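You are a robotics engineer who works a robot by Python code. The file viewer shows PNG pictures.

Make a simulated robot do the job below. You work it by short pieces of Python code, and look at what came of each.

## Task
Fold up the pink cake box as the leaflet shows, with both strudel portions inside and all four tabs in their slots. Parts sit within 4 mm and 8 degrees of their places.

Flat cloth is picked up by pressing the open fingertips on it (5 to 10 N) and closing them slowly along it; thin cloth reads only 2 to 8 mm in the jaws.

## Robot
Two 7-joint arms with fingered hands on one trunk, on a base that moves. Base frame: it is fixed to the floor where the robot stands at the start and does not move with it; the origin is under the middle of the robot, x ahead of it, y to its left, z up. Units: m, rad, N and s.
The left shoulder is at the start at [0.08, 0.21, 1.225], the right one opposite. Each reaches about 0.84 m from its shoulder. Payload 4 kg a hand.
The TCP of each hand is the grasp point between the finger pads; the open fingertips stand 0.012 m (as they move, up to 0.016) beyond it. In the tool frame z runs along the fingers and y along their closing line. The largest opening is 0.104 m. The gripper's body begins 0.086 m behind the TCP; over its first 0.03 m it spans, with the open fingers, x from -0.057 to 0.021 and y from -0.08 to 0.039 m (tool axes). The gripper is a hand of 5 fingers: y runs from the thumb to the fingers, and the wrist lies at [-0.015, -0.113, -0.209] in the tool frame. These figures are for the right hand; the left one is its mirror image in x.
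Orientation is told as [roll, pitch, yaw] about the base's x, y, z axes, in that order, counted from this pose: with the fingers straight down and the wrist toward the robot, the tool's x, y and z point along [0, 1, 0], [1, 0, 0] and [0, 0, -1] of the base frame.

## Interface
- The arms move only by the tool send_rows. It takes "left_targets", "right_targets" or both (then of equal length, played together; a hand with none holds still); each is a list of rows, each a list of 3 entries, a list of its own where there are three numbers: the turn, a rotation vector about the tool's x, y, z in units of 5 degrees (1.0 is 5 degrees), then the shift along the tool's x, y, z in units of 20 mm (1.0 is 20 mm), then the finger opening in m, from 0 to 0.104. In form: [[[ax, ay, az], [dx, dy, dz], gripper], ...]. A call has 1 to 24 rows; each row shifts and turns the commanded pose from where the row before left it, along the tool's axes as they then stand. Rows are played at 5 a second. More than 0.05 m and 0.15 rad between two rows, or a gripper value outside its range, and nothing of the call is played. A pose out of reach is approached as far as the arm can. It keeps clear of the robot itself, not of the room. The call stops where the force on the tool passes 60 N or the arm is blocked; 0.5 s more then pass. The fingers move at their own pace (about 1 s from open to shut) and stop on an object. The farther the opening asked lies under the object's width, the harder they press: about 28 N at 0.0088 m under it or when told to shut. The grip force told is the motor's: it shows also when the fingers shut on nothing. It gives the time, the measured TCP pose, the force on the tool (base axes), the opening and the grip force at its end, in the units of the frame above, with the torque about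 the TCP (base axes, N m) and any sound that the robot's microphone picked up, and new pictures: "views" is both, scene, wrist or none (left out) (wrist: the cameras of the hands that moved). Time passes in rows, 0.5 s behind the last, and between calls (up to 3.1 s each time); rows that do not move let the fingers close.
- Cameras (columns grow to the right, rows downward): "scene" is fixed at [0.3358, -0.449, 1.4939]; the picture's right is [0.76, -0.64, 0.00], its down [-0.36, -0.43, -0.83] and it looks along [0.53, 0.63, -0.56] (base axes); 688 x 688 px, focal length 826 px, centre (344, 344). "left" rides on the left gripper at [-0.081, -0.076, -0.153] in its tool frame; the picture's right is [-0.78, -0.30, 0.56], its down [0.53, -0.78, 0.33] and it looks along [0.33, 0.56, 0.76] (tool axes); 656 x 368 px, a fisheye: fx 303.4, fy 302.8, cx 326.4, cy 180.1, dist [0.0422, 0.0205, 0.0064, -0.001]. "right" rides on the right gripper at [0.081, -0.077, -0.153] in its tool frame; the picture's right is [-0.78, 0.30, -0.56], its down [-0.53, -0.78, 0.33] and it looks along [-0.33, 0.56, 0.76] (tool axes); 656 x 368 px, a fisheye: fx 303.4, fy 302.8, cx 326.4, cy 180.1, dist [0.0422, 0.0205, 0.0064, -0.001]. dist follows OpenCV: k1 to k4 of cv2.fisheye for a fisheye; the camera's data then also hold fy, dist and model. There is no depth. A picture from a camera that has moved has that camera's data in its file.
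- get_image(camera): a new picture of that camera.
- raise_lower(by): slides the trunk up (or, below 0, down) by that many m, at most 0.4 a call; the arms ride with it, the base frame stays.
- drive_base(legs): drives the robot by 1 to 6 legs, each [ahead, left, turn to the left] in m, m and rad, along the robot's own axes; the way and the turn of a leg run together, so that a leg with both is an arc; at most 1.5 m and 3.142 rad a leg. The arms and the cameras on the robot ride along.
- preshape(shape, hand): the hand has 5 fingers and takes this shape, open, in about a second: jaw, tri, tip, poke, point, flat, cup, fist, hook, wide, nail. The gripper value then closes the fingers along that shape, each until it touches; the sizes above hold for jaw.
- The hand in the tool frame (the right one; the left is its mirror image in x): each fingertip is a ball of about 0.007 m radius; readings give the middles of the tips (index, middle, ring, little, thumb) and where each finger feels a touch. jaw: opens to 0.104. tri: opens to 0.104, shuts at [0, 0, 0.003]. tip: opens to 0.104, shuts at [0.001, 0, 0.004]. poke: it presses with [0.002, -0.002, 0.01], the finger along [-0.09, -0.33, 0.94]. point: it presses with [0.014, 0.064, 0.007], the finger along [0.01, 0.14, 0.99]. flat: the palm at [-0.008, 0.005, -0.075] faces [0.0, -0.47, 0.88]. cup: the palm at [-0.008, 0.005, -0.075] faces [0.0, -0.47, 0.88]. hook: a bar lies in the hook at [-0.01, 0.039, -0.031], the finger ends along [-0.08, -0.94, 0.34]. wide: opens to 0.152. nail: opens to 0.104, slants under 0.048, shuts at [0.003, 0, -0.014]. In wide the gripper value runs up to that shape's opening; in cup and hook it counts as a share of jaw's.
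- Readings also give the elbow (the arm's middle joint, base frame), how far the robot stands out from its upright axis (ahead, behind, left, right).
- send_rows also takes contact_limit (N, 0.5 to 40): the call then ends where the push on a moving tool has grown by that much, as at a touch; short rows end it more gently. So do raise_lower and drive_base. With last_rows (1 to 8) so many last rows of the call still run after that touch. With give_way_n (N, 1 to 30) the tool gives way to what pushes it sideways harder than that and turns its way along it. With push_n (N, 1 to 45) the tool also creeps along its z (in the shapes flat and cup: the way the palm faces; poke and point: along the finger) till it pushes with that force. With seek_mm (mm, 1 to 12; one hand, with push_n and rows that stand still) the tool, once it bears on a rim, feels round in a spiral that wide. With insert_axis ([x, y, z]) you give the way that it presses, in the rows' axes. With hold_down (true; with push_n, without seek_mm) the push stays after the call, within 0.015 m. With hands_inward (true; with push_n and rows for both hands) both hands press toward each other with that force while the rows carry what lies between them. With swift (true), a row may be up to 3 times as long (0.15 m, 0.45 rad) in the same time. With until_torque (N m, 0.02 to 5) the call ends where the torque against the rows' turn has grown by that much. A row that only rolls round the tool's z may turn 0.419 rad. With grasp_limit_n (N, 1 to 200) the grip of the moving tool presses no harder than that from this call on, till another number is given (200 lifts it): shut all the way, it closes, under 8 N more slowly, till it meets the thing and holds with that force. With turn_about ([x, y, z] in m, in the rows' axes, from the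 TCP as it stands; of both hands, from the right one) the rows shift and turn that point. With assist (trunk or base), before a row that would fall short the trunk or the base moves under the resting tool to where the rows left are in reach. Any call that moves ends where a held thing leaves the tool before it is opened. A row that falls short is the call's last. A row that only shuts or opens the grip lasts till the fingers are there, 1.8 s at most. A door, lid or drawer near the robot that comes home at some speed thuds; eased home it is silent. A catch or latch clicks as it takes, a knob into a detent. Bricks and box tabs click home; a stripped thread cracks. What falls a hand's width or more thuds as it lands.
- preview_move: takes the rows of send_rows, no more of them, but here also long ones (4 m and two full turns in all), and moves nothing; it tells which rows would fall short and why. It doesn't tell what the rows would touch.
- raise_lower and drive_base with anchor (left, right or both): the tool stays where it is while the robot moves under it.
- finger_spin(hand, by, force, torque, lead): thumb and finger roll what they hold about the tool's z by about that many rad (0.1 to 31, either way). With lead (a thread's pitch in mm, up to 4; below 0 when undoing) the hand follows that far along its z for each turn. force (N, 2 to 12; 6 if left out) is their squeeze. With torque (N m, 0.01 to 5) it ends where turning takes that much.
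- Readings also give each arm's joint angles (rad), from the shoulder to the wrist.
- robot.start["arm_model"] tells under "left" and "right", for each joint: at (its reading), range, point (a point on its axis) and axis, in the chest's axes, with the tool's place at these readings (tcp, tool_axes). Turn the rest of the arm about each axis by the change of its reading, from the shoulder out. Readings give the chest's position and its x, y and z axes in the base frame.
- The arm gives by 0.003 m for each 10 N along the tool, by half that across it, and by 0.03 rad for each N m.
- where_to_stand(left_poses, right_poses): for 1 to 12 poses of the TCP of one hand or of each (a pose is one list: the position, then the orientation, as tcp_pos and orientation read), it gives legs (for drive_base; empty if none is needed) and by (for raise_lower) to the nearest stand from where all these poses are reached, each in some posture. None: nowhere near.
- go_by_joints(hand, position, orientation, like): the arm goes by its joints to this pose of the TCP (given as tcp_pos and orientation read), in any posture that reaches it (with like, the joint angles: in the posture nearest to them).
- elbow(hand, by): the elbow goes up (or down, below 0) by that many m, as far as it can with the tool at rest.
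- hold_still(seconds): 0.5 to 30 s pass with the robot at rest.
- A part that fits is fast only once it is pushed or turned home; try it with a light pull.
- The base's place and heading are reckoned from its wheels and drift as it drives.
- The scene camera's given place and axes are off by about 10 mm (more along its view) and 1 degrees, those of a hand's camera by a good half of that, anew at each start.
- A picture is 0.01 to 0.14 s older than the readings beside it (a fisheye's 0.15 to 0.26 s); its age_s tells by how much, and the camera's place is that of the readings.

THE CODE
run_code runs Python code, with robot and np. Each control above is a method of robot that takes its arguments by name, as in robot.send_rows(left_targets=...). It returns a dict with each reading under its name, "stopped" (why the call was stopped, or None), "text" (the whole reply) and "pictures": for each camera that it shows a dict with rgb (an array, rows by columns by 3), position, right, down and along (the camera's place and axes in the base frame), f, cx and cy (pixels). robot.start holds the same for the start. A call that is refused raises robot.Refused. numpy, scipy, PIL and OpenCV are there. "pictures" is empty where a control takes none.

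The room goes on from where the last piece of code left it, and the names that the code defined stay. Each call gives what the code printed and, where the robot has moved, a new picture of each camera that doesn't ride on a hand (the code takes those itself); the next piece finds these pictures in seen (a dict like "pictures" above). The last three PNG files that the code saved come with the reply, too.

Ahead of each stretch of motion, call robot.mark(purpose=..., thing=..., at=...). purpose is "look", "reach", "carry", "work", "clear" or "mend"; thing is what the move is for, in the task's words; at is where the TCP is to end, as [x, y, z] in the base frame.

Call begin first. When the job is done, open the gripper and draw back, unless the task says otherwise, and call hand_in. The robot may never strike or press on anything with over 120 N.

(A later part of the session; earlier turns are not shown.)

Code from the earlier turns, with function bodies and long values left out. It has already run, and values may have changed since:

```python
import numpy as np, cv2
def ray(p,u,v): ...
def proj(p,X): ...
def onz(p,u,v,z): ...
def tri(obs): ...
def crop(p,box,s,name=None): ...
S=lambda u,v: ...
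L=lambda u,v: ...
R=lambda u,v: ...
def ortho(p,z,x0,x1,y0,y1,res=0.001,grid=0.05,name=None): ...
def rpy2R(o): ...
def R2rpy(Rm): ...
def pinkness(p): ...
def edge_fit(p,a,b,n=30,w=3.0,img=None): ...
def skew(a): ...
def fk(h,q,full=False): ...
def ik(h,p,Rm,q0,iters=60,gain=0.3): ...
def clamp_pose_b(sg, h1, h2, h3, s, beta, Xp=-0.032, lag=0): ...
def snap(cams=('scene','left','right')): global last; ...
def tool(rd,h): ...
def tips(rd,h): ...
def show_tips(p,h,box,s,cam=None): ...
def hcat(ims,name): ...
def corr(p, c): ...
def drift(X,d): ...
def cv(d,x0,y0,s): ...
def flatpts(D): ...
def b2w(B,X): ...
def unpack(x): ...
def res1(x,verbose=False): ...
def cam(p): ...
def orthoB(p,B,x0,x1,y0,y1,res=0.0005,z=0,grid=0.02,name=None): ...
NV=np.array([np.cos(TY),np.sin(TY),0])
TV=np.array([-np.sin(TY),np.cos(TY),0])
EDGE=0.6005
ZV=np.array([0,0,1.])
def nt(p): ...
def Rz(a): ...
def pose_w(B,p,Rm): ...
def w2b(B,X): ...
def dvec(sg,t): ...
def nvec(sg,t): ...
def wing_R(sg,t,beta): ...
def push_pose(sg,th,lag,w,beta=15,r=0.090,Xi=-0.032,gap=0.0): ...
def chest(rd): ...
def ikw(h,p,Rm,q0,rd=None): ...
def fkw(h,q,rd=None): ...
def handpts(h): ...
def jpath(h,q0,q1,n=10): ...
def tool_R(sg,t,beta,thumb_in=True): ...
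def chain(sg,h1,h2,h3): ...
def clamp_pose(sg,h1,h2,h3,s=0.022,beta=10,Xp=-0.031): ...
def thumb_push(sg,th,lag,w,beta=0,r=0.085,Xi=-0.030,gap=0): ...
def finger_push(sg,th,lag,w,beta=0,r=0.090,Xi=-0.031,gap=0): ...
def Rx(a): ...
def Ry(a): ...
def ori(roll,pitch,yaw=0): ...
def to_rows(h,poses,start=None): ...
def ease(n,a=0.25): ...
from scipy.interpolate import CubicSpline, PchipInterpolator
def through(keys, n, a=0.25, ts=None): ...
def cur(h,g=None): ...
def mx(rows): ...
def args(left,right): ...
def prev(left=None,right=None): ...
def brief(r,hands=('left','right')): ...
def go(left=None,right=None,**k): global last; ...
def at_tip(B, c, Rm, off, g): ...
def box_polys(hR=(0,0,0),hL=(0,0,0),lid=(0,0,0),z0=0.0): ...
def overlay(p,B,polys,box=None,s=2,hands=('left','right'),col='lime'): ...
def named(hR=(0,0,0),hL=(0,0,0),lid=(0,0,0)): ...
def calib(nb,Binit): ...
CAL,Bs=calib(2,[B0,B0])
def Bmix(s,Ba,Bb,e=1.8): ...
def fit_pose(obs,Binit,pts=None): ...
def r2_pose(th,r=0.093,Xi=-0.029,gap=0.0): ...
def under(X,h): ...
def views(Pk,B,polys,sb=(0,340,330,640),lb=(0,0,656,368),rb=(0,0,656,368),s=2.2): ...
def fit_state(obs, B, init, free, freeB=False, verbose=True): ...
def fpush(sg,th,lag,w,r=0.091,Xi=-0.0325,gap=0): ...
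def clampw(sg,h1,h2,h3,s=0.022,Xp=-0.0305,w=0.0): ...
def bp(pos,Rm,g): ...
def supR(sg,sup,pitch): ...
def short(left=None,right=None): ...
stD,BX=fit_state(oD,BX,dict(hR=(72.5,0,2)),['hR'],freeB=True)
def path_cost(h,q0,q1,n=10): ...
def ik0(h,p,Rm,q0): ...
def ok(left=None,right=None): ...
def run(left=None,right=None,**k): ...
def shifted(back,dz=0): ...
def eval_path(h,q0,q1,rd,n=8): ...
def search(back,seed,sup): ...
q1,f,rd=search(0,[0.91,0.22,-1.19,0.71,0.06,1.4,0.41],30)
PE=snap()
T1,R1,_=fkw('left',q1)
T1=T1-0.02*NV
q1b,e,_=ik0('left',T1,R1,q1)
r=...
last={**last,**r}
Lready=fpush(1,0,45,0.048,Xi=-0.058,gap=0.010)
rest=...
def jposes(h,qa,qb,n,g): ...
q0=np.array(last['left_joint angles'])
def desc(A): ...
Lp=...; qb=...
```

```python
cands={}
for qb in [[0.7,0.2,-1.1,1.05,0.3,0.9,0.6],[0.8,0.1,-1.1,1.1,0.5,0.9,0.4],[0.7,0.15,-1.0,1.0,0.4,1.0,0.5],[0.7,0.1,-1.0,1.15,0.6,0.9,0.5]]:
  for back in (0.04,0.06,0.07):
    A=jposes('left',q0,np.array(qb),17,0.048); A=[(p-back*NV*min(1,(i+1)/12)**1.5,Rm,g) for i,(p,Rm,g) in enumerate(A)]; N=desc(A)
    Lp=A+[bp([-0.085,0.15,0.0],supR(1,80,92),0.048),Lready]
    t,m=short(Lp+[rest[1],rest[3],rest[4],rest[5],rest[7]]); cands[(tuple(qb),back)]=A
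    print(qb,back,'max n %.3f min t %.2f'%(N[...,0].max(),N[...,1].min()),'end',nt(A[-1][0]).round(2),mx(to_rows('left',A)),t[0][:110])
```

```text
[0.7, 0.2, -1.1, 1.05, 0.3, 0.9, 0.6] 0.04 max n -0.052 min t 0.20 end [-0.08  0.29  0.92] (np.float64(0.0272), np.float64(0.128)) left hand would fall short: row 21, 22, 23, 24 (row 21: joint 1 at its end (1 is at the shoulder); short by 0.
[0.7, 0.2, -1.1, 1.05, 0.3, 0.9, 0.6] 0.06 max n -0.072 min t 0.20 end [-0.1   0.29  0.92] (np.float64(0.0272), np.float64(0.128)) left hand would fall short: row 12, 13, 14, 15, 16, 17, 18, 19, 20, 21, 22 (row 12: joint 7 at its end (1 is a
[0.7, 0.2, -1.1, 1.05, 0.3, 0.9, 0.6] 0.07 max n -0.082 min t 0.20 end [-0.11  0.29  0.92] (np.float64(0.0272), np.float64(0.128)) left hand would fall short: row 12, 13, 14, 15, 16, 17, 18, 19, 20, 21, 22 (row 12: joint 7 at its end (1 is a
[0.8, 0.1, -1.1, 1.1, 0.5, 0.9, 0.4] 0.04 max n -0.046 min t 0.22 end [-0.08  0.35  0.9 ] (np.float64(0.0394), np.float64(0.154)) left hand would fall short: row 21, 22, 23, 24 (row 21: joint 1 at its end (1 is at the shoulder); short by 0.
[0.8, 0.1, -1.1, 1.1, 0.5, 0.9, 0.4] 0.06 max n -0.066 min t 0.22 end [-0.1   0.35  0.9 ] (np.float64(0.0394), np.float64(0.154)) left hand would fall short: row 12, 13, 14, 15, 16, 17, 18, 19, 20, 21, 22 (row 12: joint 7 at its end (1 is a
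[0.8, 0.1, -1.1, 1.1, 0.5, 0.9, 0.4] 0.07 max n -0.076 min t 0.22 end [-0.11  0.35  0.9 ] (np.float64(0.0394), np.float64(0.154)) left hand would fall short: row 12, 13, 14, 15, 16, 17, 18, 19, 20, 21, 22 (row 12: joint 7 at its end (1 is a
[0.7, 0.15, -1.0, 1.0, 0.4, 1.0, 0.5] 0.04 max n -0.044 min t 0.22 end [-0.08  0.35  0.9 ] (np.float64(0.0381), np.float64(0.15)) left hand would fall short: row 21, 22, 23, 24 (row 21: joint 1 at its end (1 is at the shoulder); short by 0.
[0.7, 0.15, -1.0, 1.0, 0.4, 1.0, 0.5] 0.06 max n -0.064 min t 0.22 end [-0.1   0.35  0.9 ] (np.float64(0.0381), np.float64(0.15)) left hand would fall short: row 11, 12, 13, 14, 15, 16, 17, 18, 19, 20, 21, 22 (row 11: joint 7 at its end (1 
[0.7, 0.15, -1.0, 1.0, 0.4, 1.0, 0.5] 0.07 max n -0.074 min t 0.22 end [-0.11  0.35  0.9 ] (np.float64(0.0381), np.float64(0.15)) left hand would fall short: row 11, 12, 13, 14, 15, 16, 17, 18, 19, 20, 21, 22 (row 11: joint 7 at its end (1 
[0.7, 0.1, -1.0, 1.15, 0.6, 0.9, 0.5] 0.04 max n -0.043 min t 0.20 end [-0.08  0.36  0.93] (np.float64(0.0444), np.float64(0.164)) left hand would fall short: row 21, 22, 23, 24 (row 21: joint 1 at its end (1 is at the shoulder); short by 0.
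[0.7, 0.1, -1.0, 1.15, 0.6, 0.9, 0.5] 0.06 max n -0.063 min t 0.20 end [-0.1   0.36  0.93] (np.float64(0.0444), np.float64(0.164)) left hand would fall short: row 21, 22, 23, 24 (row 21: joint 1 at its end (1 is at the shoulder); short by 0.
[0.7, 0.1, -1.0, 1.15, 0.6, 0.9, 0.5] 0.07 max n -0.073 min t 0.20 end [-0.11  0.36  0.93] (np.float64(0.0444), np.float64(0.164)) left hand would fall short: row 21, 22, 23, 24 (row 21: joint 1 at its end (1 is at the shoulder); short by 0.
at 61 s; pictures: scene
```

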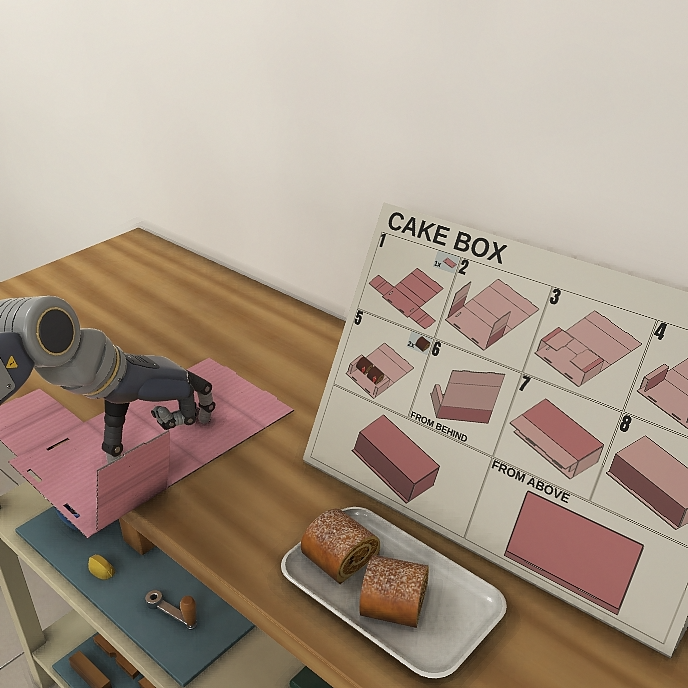

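```python
def clear_above(A):
    N=desc(A); m=N[...,0]>-0.062
    return (N[...,2][m].min()-0.8614) if m.any() else 1
cands={}
for qb in [[0.7,0.2,-1.1,1.05,0.3,0.9,0.6],[0.7,0.15,-1.0,1.0,0.4,1.0,0.5]]:
  for dn,dt,dz in [(0,0.04,0.04),(-0.015,0.04,0.04),(0,0.07,0.04),(-0.02,0.0,0.04),(-0.02,0.07,0.05)]:
    A=jposes('left',q0,np.array(qb),17,0.048); A=[(p+(dn*NV+dt*TV+dz*ZV)*min(1,(i+1)/7),Rm,g) for i,(p,Rm,g) in enumerate(A)]; N=desc(A)
    Lp=A+[bp([-0.08,0.15,0.04],supR(1,80,92),0.048),Lready]
    t,m=short(Lp+[rest[1],rest[3],rest[4],rest[5],rest[7]]); cands[(tuple(qb),dn,dt,dz)]=A
    print(qb,dn,dt,dz,'clear %.3f min t %.2f'%(clear_above(A),N[...,1].min()),'end',nt(A[-1][0]).round(2),t[0][:120])
```

```text
[0.7, 0.2, -1.1, 1.05, 0.3, 0.9, 0.6] 0 0.04 0.04 clear 0.068 min t 0.24 end [-0.04  0.33  0.96] every row is in reach
[0.7, 0.2, -1.1, 1.05, 0.3, 0.9, 0.6] -0.015 0.04 0.04 clear 0.068 min t 0.24 end [-0.05  0.33  0.96] every row is in reach
[0.7, 0.2, -1.1, 1.05, 0.3, 0.9, 0.6] 0 0.07 0.04 clear 0.068 min t 0.27 end [-0.04  0.36  0.96] every row is in reach
[0.7, 0.2, -1.1, 1.05, 0.3, 0.9, 0.6] -0.02 0.0 0.04 clear 0.068 min t 0.20 end [-0.06  0.29  0.96] every row is in reach
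[0.7, 0.2, -1.1, 1.05, 0.3, 0.9, 0.6] -0.02 0.07 0.05 clear 0.078 min t 0.27 end [-0.06  0.36  0.97] left hand would fall short: row 21, 22, 23, 24 (row 21: joint 1 at its end (1 is at the shoulder); short by 0.069 m and 
[0.7, 0.15, -1.0, 1.0, 0.4, 1.0, 0.5] 0 0.04 0.04 clear 0.053 min t 0.26 end [-0.04  0.39  0.94] every row is in reach
[0.7, 0.15, -1.0, 1.0, 0.4, 1.0, 0.5] -0.015 0.04 0.04 clear 0.053 min t 0.26 end [-0.05  0.39  0.94] every row is in reach
[0.7, 0.15, -1.0, 1.0, 0.4, 1.0, 0.5] 0 0.07 0.04 clear 0.053 min t 0.29 end [-0.04  0.42  0.94] every row is in reach
[0.7, 0.15, -1.0, 1.0, 0.4, 1.0, 0.5] -0.02 0.0 0.04 clear 0.053 min t 0.22 end [-0.06  0.35  0.94] every row is in reach
[0.7, 0.15, -1.0, 1.0, 0.4, 1.0, 0.5] -0.02 0.07 0.05 clear 0.063 min t 0.29 end [-0.06  0.42  0.95] left hand would fall short: row 21, 22, 23, 24 (row 21: joint 1 at its end (1 is at the shoulder); short by 0.068 m and
at 64 s; pictures: scene
```

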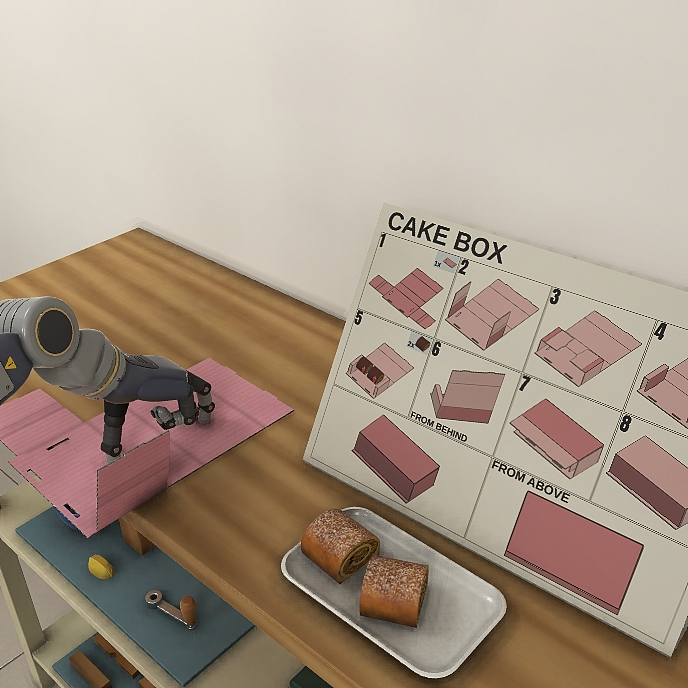

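```python
qb=np.array([0.7,0.15,-1.0,1.0,0.4,1.0,0.5]); d=tool(last,'left')[0]-fkw('left',q0)[0]
S_=ease(21,0.12)
A=[(fkw('left',q0+(qb-q0)*s)[0]+d+(0.04*TV+0.035*ZV)*min(1,s/0.4),fkw('left',q0+(qb-q0)*s)[1],0.048) for s in S_]
print(clear_above(A),short(A+[Lready,rest[3],rest[7]]))
robot.mark(purpose='reach',thing='left side wall of the cake box',at=list(Lready[0]))
r=run(left=A); print(nt(last['left_elbow']))
Lp=through([cur('left'),bp([-0.075,0.16,0.04],supR(1,80,92),0.048),Lready],16)
print(clear_above(Lp[:10]),short(Lp+rest))
```

```text
0.04847031324920581 (['every row is in reach'], {'left_targets': (np.float64(0.1343), np.float64(1.744))})
  left miss mm [ 0.9  0.6 -0.8] deg [-0.1  0.   0.1]
t 70.7 stopped: None
  left nt [-0.0375  0.3918  0.937 ] F [-0.5, 0.6, -0.7] T [-0.01, 0.0, 0.01] w 0.048 grip 0.1 q [0.696, 0.061, -0.716, 1.166, 0.068, 0.848, 0.731]
  right nt [0.0885 0.1955 0.8723] F [-1.9, -0.3, 8.5] T [-0.08, 0.48, 0.04] w 0.0941 grip 0.1 q [-0.412, 0.993, 0.14, 0.623, -0.387, -0.979, 0.443]
  > right_still pressing with: 9
  > right_touch: [-, [-0.0118, 0.0626, 0.012], -, -, [0.0035, -0.0649, 0.0075]]
  > left joints allow a turn about the tool's z of: [4.014, -0.873]
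[-0.54133379  0.4231102   0.927     ]
0.020171225642397483 (['every row is in reach'], {'left_targets': (np.float64(0.0665), np.float64(0.628))})
at 71 s; pictures: scene
```

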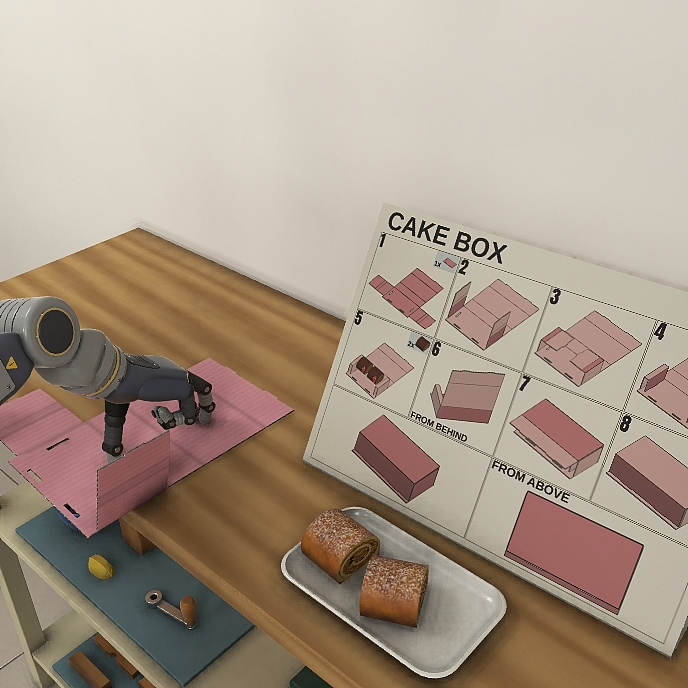

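```python
Lp=through([cur('left'),bp([-0.072,0.16,0.04],supR(1,75,92),0.048),Lready],19,a=0.15)
r=run(left=Lp)
print(w2b(BX,tips(last,'left')).round(4))
PF=snap(); views(PF,BX,box_polys(hR=(72.5,0,2)))
```

```text
left miss mm [ 0.5 -1.6 -0.1] deg [ 0.  -0.2 -0.1]
t 77.3 stopped: None
  left nt [-0.0478  0.3613  0.858 ] F [-1.0, 1.0, -0.3] T [-0.01, -0.05, 0.02] w 0.048 grip 0.2 q [0.122, 0.208, -0.817, 1.248, 1.988, 1.19, 0.833]
  right nt [0.0885 0.1981 0.8717] F [-0.8, -1.1, 9.3] T [-0.05, 0.61, 0.08] w 0.0933 grip 0.1 q [-0.41, 0.995, 0.14, 0.62, -0.387, -0.981, 0.443]
  > right_still pressing with: 9
  > right_touch: [-, -, -, -, [0.0029, -0.0652, 0.0067]]
  > left joints allow a turn about the tool's z of: [6.283, -1.047]
[[-0.0559  0.1739 -0.0185]
 [-0.0524  0.1611 -0.0313]
 [-0.1075  0.1153 -0.0246]
 [-0.1107  0.1048 -0.0326]
 [-0.0555  0.1227  0.0193]]
at 78 s; pictures: scene, a.png, b.png, c.png
```

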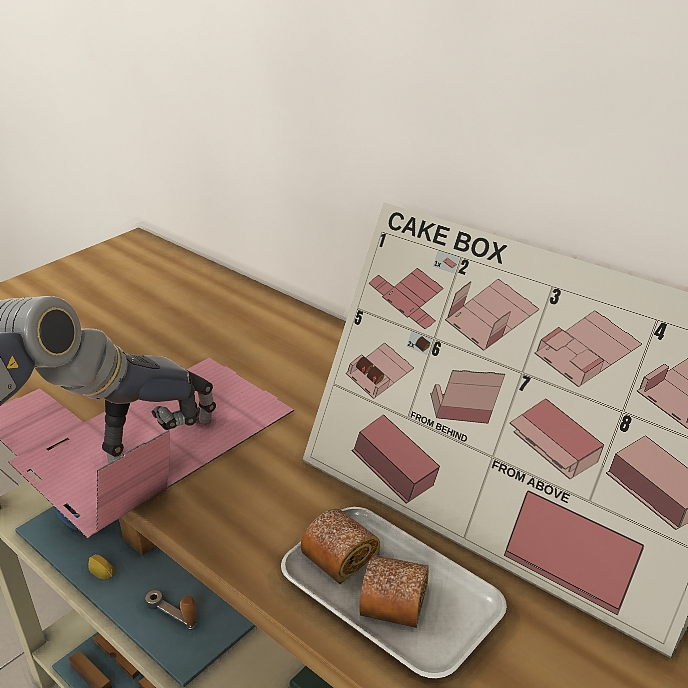

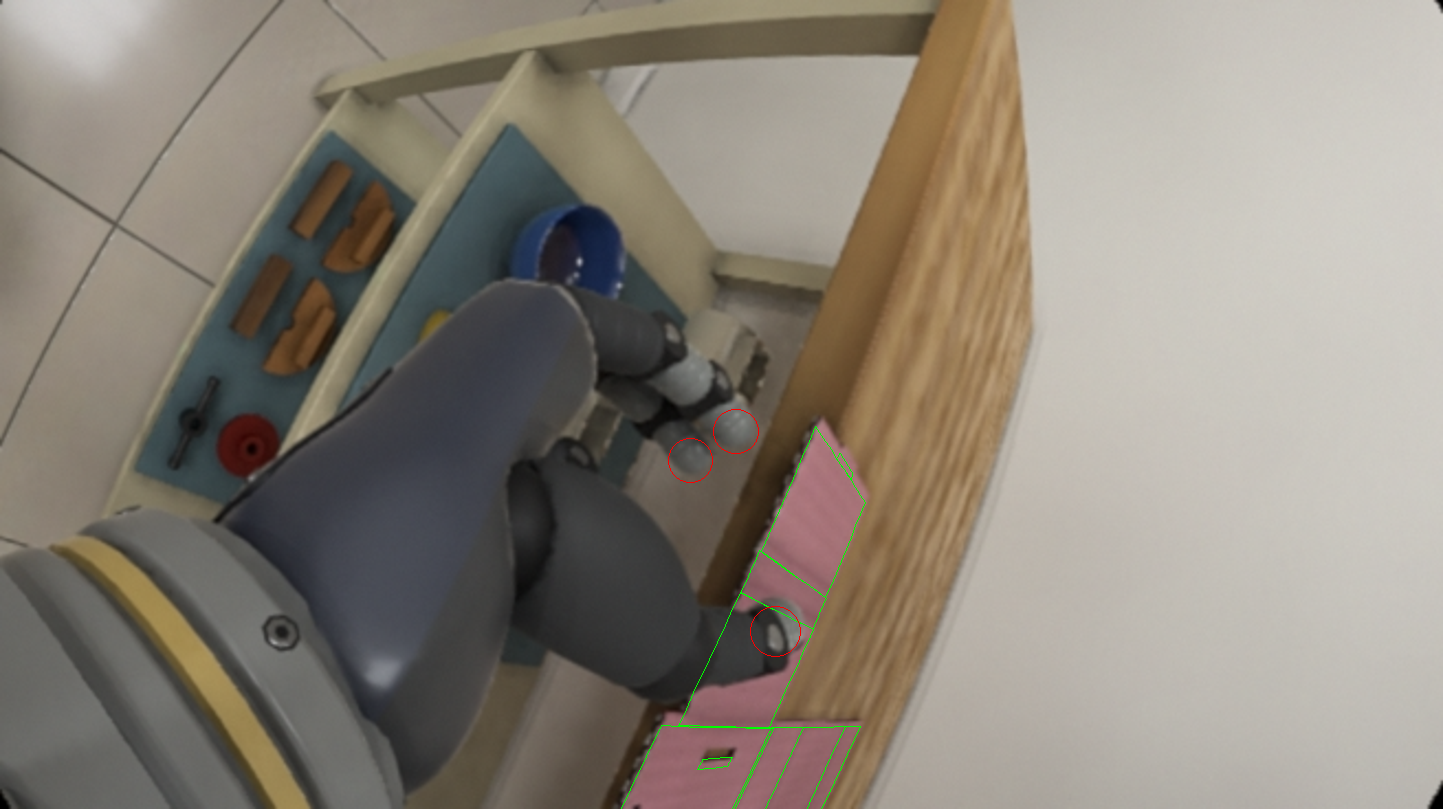

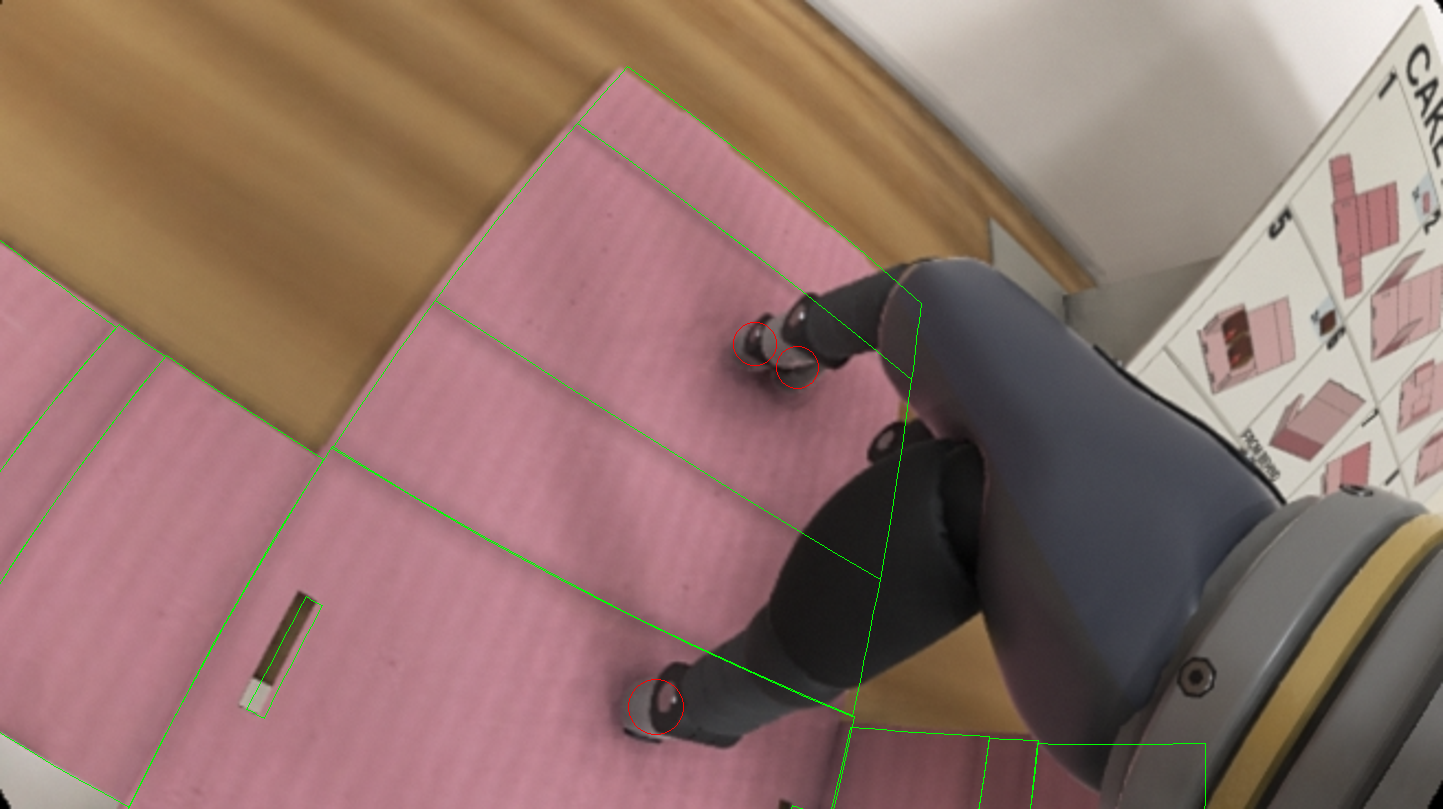

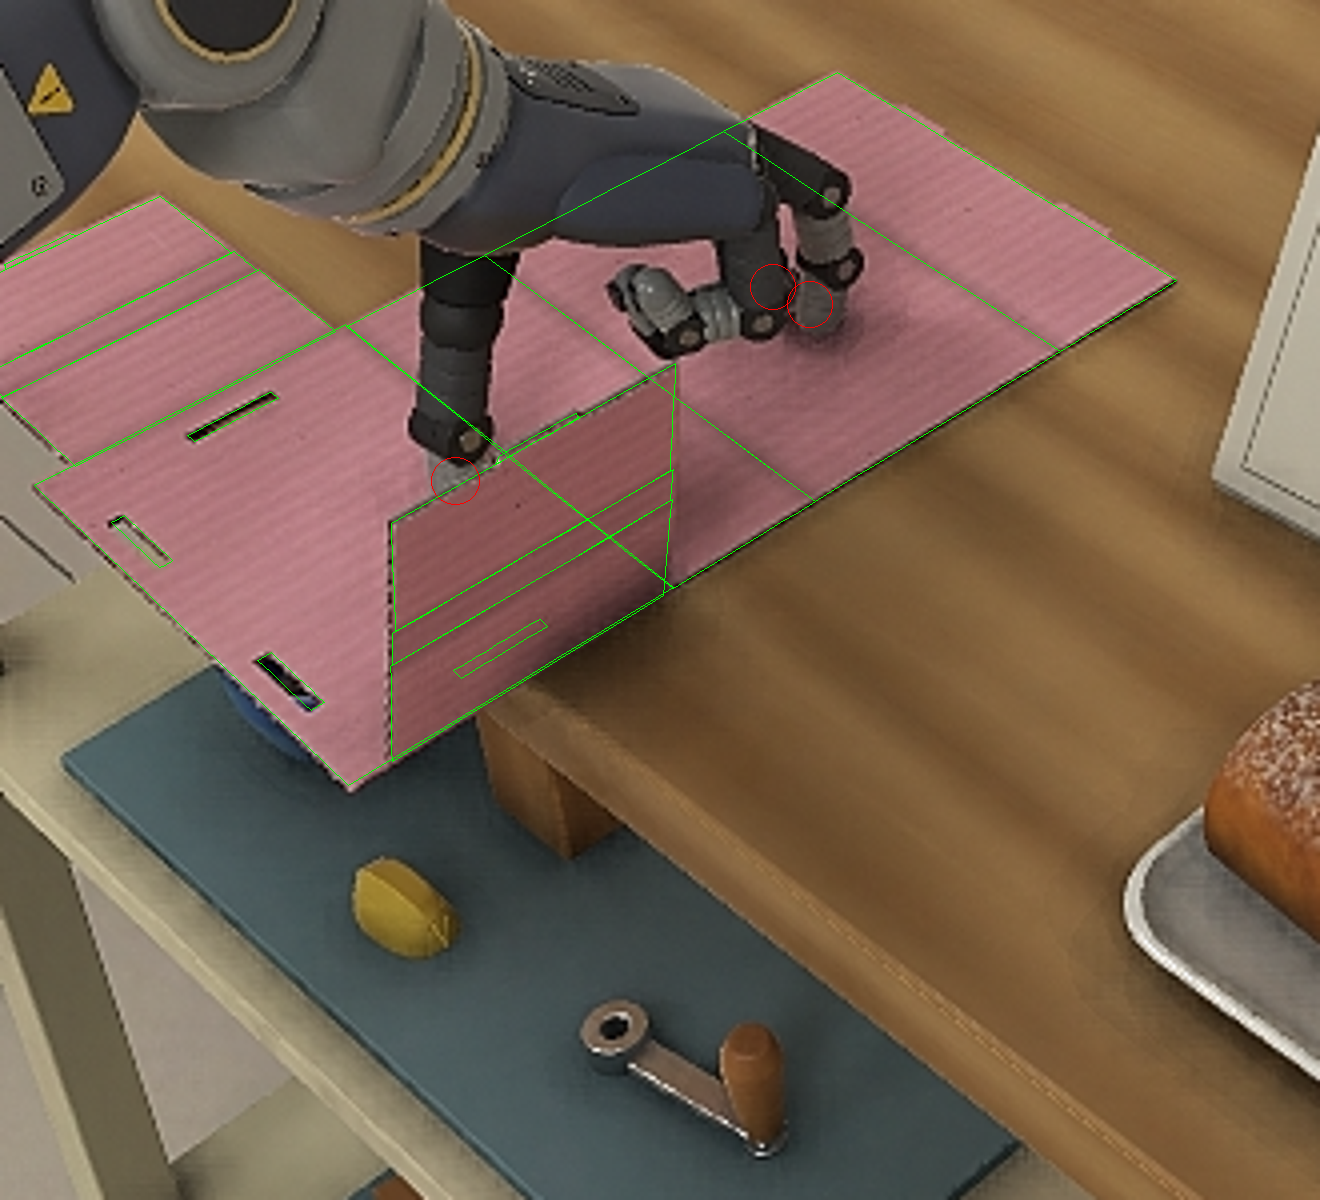

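```python
oF=[(PF['right'],cv(dict(l3L=(622,66),w0bL=(318,454),sL=(279,654),w3bR=(1189,741)),0,0,2.2)),
    (PE['right'],cv(dict(l3L=(622,69),w0bL=(320,457),sL=(281,657),w3bR=(1192,742)),0,0,2.2)),
    (PF['left'],cv(dict(w3fL=(820,417),w3bL=(869,492),lipL=(667,713),l3L=(862,720),sL=(720,754)),0,0,2.2)),
    (PE['left'],cv(dict(lipL=(972,440),lipR=(1279,311),w3fL=(784,501),w3bL=(796,443),fL=(1052,400),fR=(1196,340),l3L=(922,319),w3bR=(1186,108),w3fR=(1261,95)),0,0,2.2))]
for o in oF: fit_state([o],BX,dict(hR=(72.5,0,2)),[],freeB=True)
_,Bn=fit_state(oF,BX,dict(hR=(72.5,0,2)),[],freeB=True)
def shift_scene(dw):
    p=PF['scene']; A=np.stack([p['right'],p['down'],p['along']],1); CAL['scene']=CAL['scene']+np.r_[A.T@dw,0,0,0]
dw=Bn[:3]-BX[:3]; print('drift',dw.round(4)); shift_scene(dw); EDGE+=dw@NV; BX=np.r_[Bn[:3],(BX[3]+Bn[3])/2]
def lerp(x,xs,ys): return float(np.interp(x,xs,ys))
def arc_pose(sg,th):
    return fpush(sg,th,lerp(th,[0,100,128],[45,12,9]),lerp(th,[0,60,128],[0.048,0.042,0.024]))
Lin=through([cur('left'),fpush(1,0,45,0.048,gap=0.007)],4,a=0.3)
Larc=[arc_pose(1,128*s) for s in ease(19,0.15)]
print(short(Lin+Larc))
```

```text
{} sd [] rms 1.06 B [0.0061 0.2146 0.8614] -1.93
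{} sd [] rms 0.74 B [0.0061 0.2149 0.8614] -1.97
{} sd [] rms 0.56 B [0.0068 0.2183 0.8614] -1.94
{} sd [] rms 0.49 B [0.0052 0.2145 0.8614] -2.07
{} sd [] rms 0.85 B [0.006  0.2156 0.8614] -2.03
drift [0.0003 0.0015 0.    ]
(['every row is in reach'], {'left_targets': (np.float64(0.01), np.float64(0.117))})
at 80 s; pictures: scene
```

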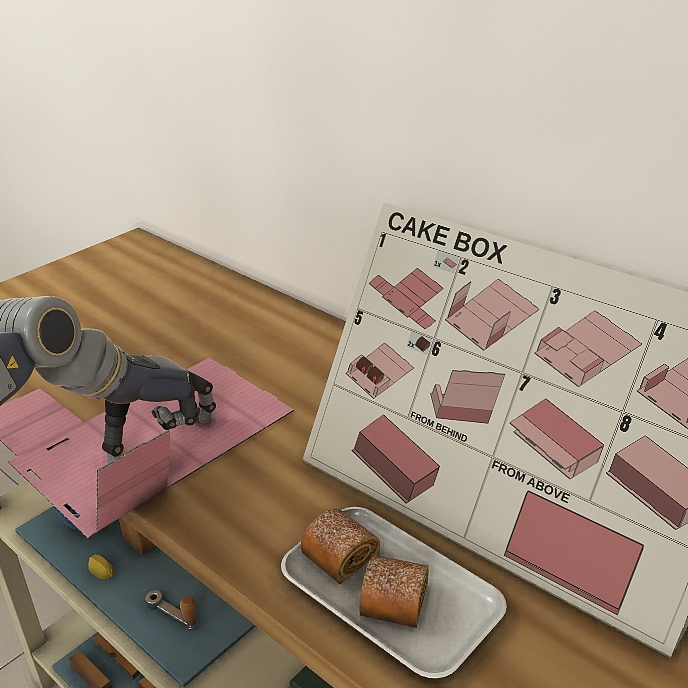

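```python
robot.mark(purpose='work',thing='left side wall of the cake box',at=list(Larc[-1][0]))
r=run(left=Lin+Larc)
print(w2b(BX,tips(last,'left')).round(4))
PG=snap(); views(PG,BX,box_polys(hR=(72.5,0,2),hL=(120,11,4)))
```

```text
left miss mm [-1.2 -0.1  0.1] deg [-0.2  0.3 -0.1]
t 85.0 stopped: None
  left nt [-0.0282  0.2452  0.9169] F [-0.1, -0.3, 1.1] T [0.0, -0.05, -0.02] w 0.0246 grip 0.1 q [-0.161, 0.515, -1.079, 0.585, 1.428, 1.614, 0.117]
  right nt [0.0882 0.1983 0.8719] F [-1.0, 1.2, 9.2] T [-0.03, 0.5, 0.02] w 0.0936 grip 0.1 q [-0.412, 0.993, 0.14, 0.625, -0.387, -0.981, 0.445]
  > left_touch: [[-0.0092, 0.0134, 0.0042], -, -, -, -]
  > right_still pressing with: 9
  > right_touch: [-, [-0.0125, 0.0619, 0.0124], -, -, [0.004, -0.0654, 0.0067]]
  > left joints allow a turn about the tool's z of: [6.283, -2.443]
[[-0.0329  0.0353  0.0774]
 [-0.0292  0.0479  0.0639]
 [-0.0837  0.0504  0.0266]
 [-0.0882  0.0579  0.0178]
 [-0.0321  0.0136  0.0416]]
at 86 s; pictures: scene, a.png, b.png, c.png
```

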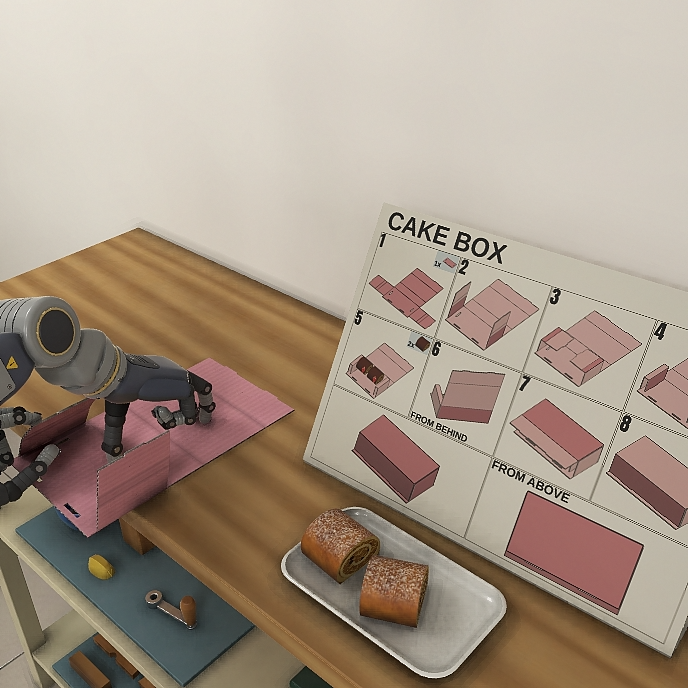

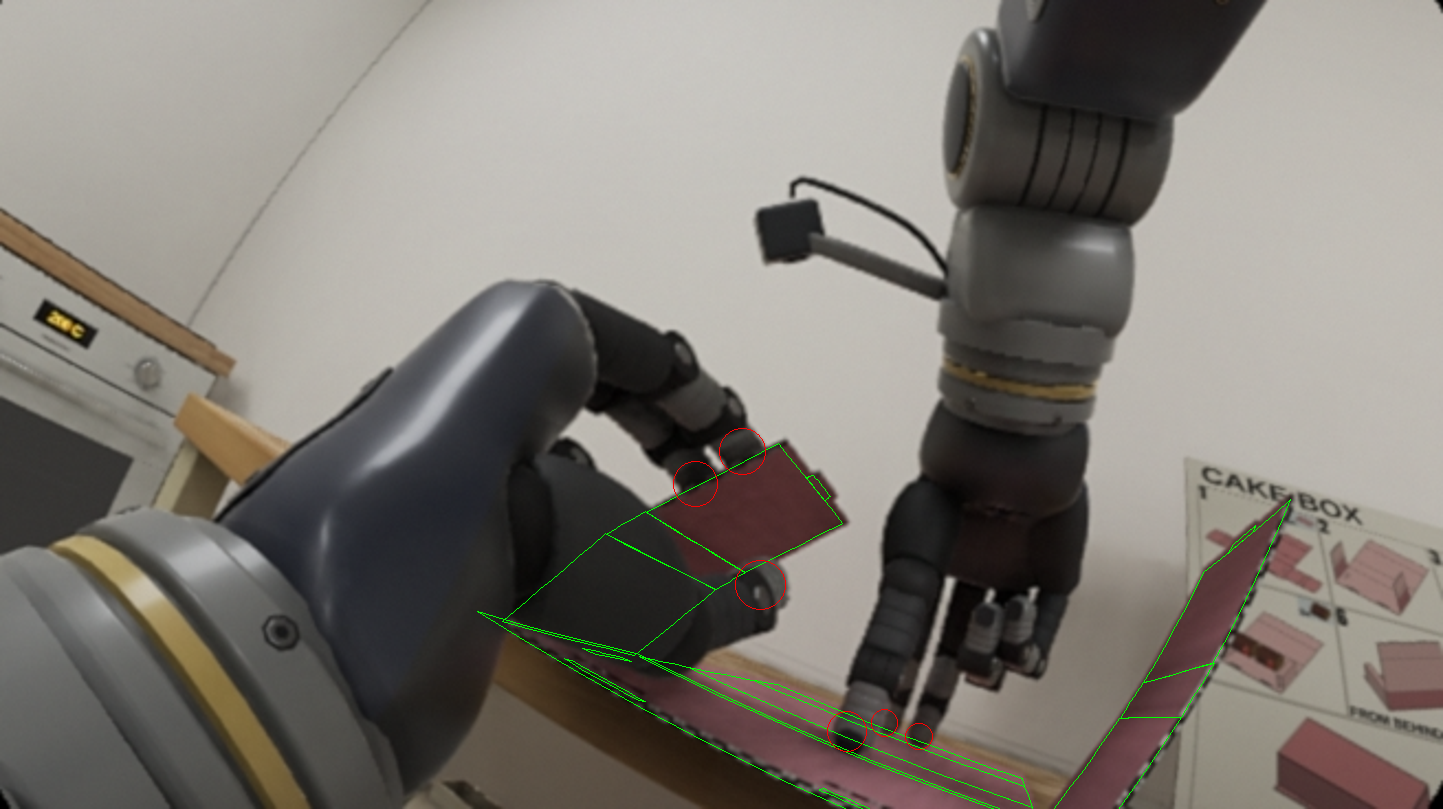

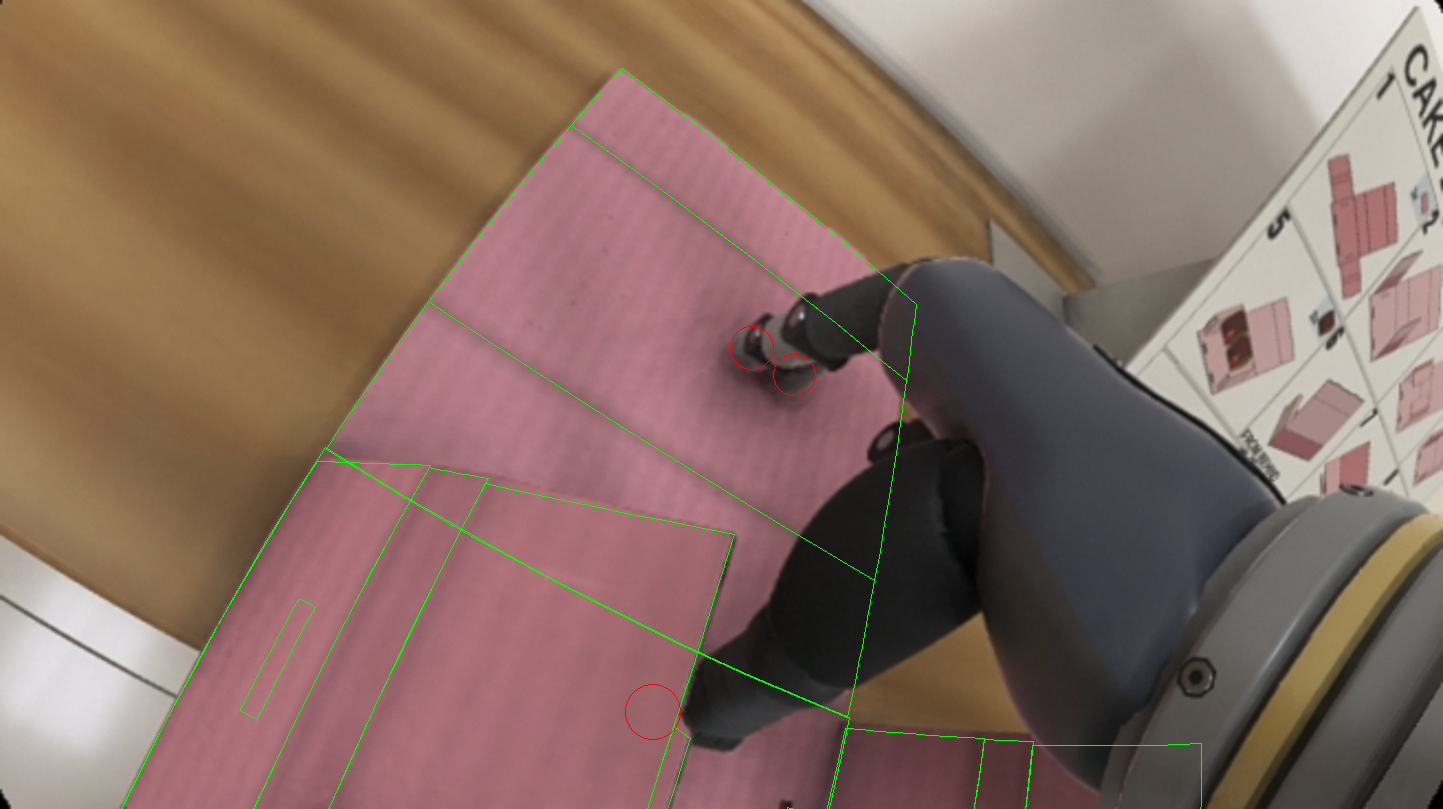

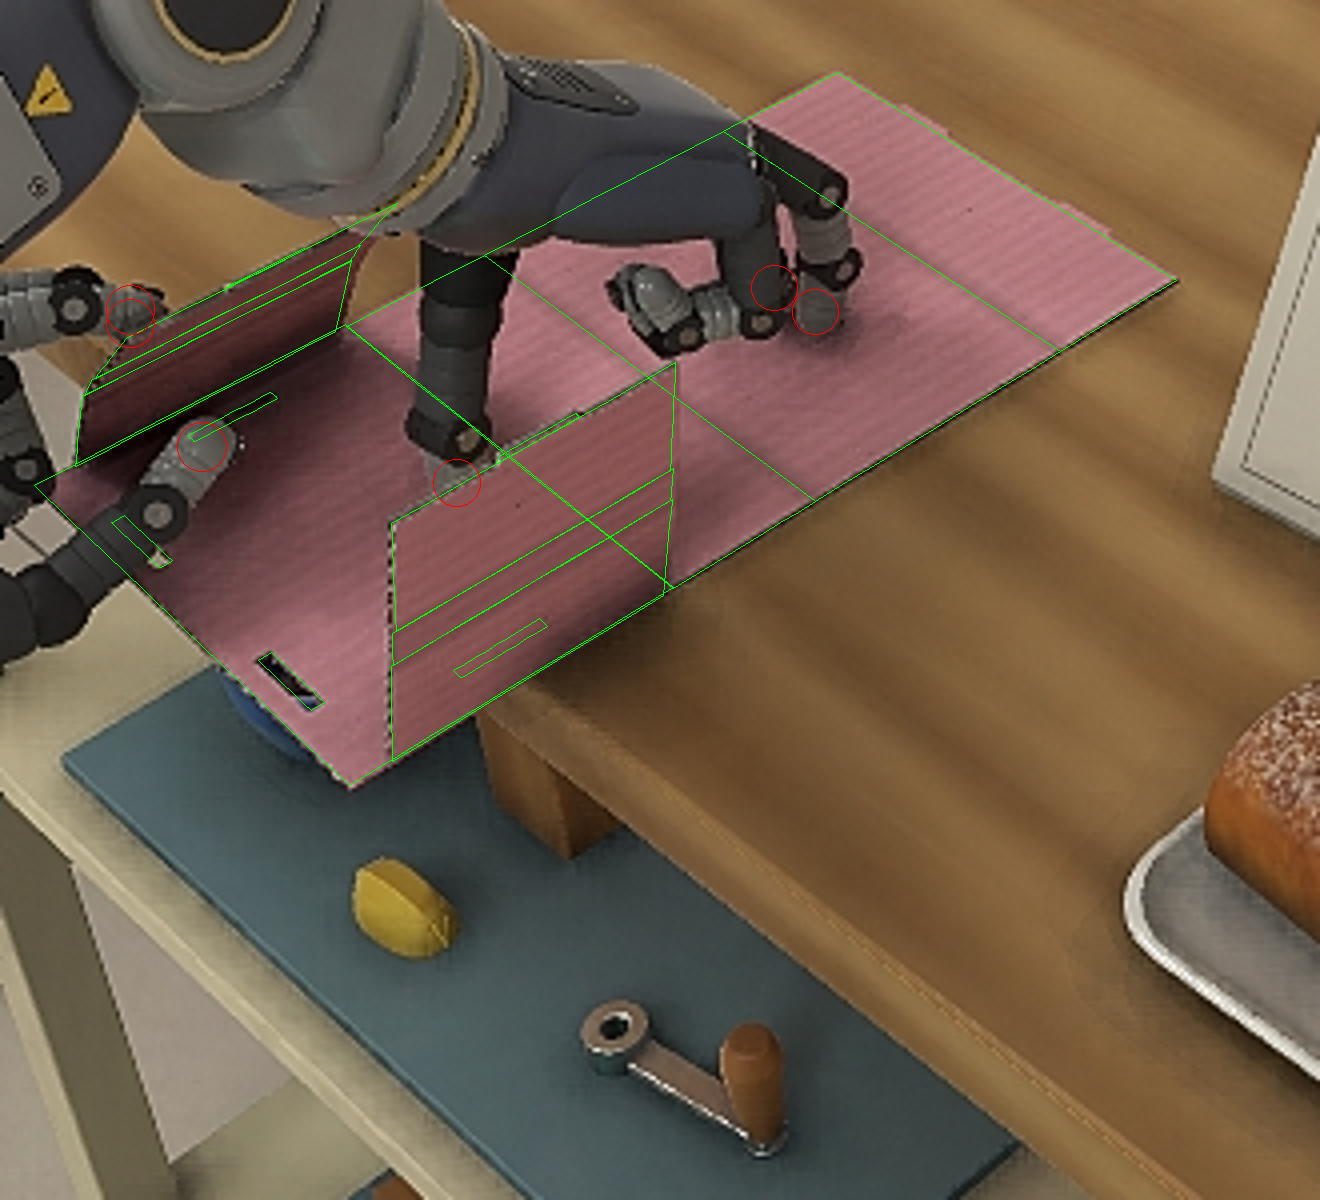

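```python
p,Rm,g=cur('left')
close=[(p+Rm[:,1]*0.0127*s,Rm,0.024*(1-s)) for s in (0.33,0.67,1.0)]; close+=[close[-1]]
H0=(120,11,5); p1,p2,p3,p4,a3=chain(1,*H0); tb=w2b(BX,close[-1][0]+Rm[:,2]*0.003)
sL=(tb-p3)@dvec(1,a3); offn=(tb-p3)@nvec(1,a3); XpL=tb[0]; print(sL,offn,XpL)
def hpath(keys,n,a=0.15):
    K=np.array(keys,float); d=np.r_[0,np.cumsum(np.maximum(np.abs(np.diff(K.sum(1))),np.abs(np.diff(K,axis=0)).max(1)*0.6))]
    return PchipInterpolator(d/d[-1],K)(np.clip(ease(n,a),0,1))
HP=hpath([H0,(106,45,1),(91,88,0),(87,106,-2)],13)
fold=[clampw(1,*h,s=sL,Xp=XpL) for h in HP]
robot.mark(purpose='work',thing='top strip of the left side wall',at=list(fold[-1][0]))
r=run(left=close+fold,grasp_limit_n=12)
print(w2b(BX,tips(last,'left')).round(4))
PH=snap(); views(PH,BX,box_polys(hR=(72.5,0,2),hL=HP[-1]))
```

```text
0.022705027460743377 -0.0006944766645863817 -0.031781259550634176
  left miss mm [ 0.5  0.1 -0.1] deg [-0.   0.1  0.4]
t 89.8 stopped: None
  left nt [-0.0268  0.268   0.8981] F [-3.0, -0.3, 1.8] T [0.0, 0.0, -0.02] w 0.0069 grip 11.7 q [0.571, 0.49, -1.567, 0.845, 0.82, 1.236, -0.424]
  right nt [0.0887 0.1964 0.8717] F [-0.9, 0.0, 8.7] T [-0.02, 0.5, -0.07] w 0.0932 grip 0.0 q [-0.412, 0.995, 0.14, 0.62, -0.389, -0.979, 0.447]
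  > left_touch: [[-0.0079, 0.0043, 0.0046], [0.0086, 0.0049, 0.0021], -, -, [-0.0014, 0.0023, 0.0011]]
  > right_still pressing with: 9
  > right_touch: [-, -, -, -, [0.0036, -0.0646, 0.0081]]
  > left joints allow a turn about the tool's z of: [5.585, -3.142]
[[-0.0314  0.0405  0.0439]
 [-0.0289  0.0567  0.048 ]
 [-0.0934  0.0892  0.0399]
 [-0.0959  0.1021  0.0409]
 [-0.0334  0.0505  0.0334]]
at 90 s; pictures: scene, a.png, b.png, c.png
```

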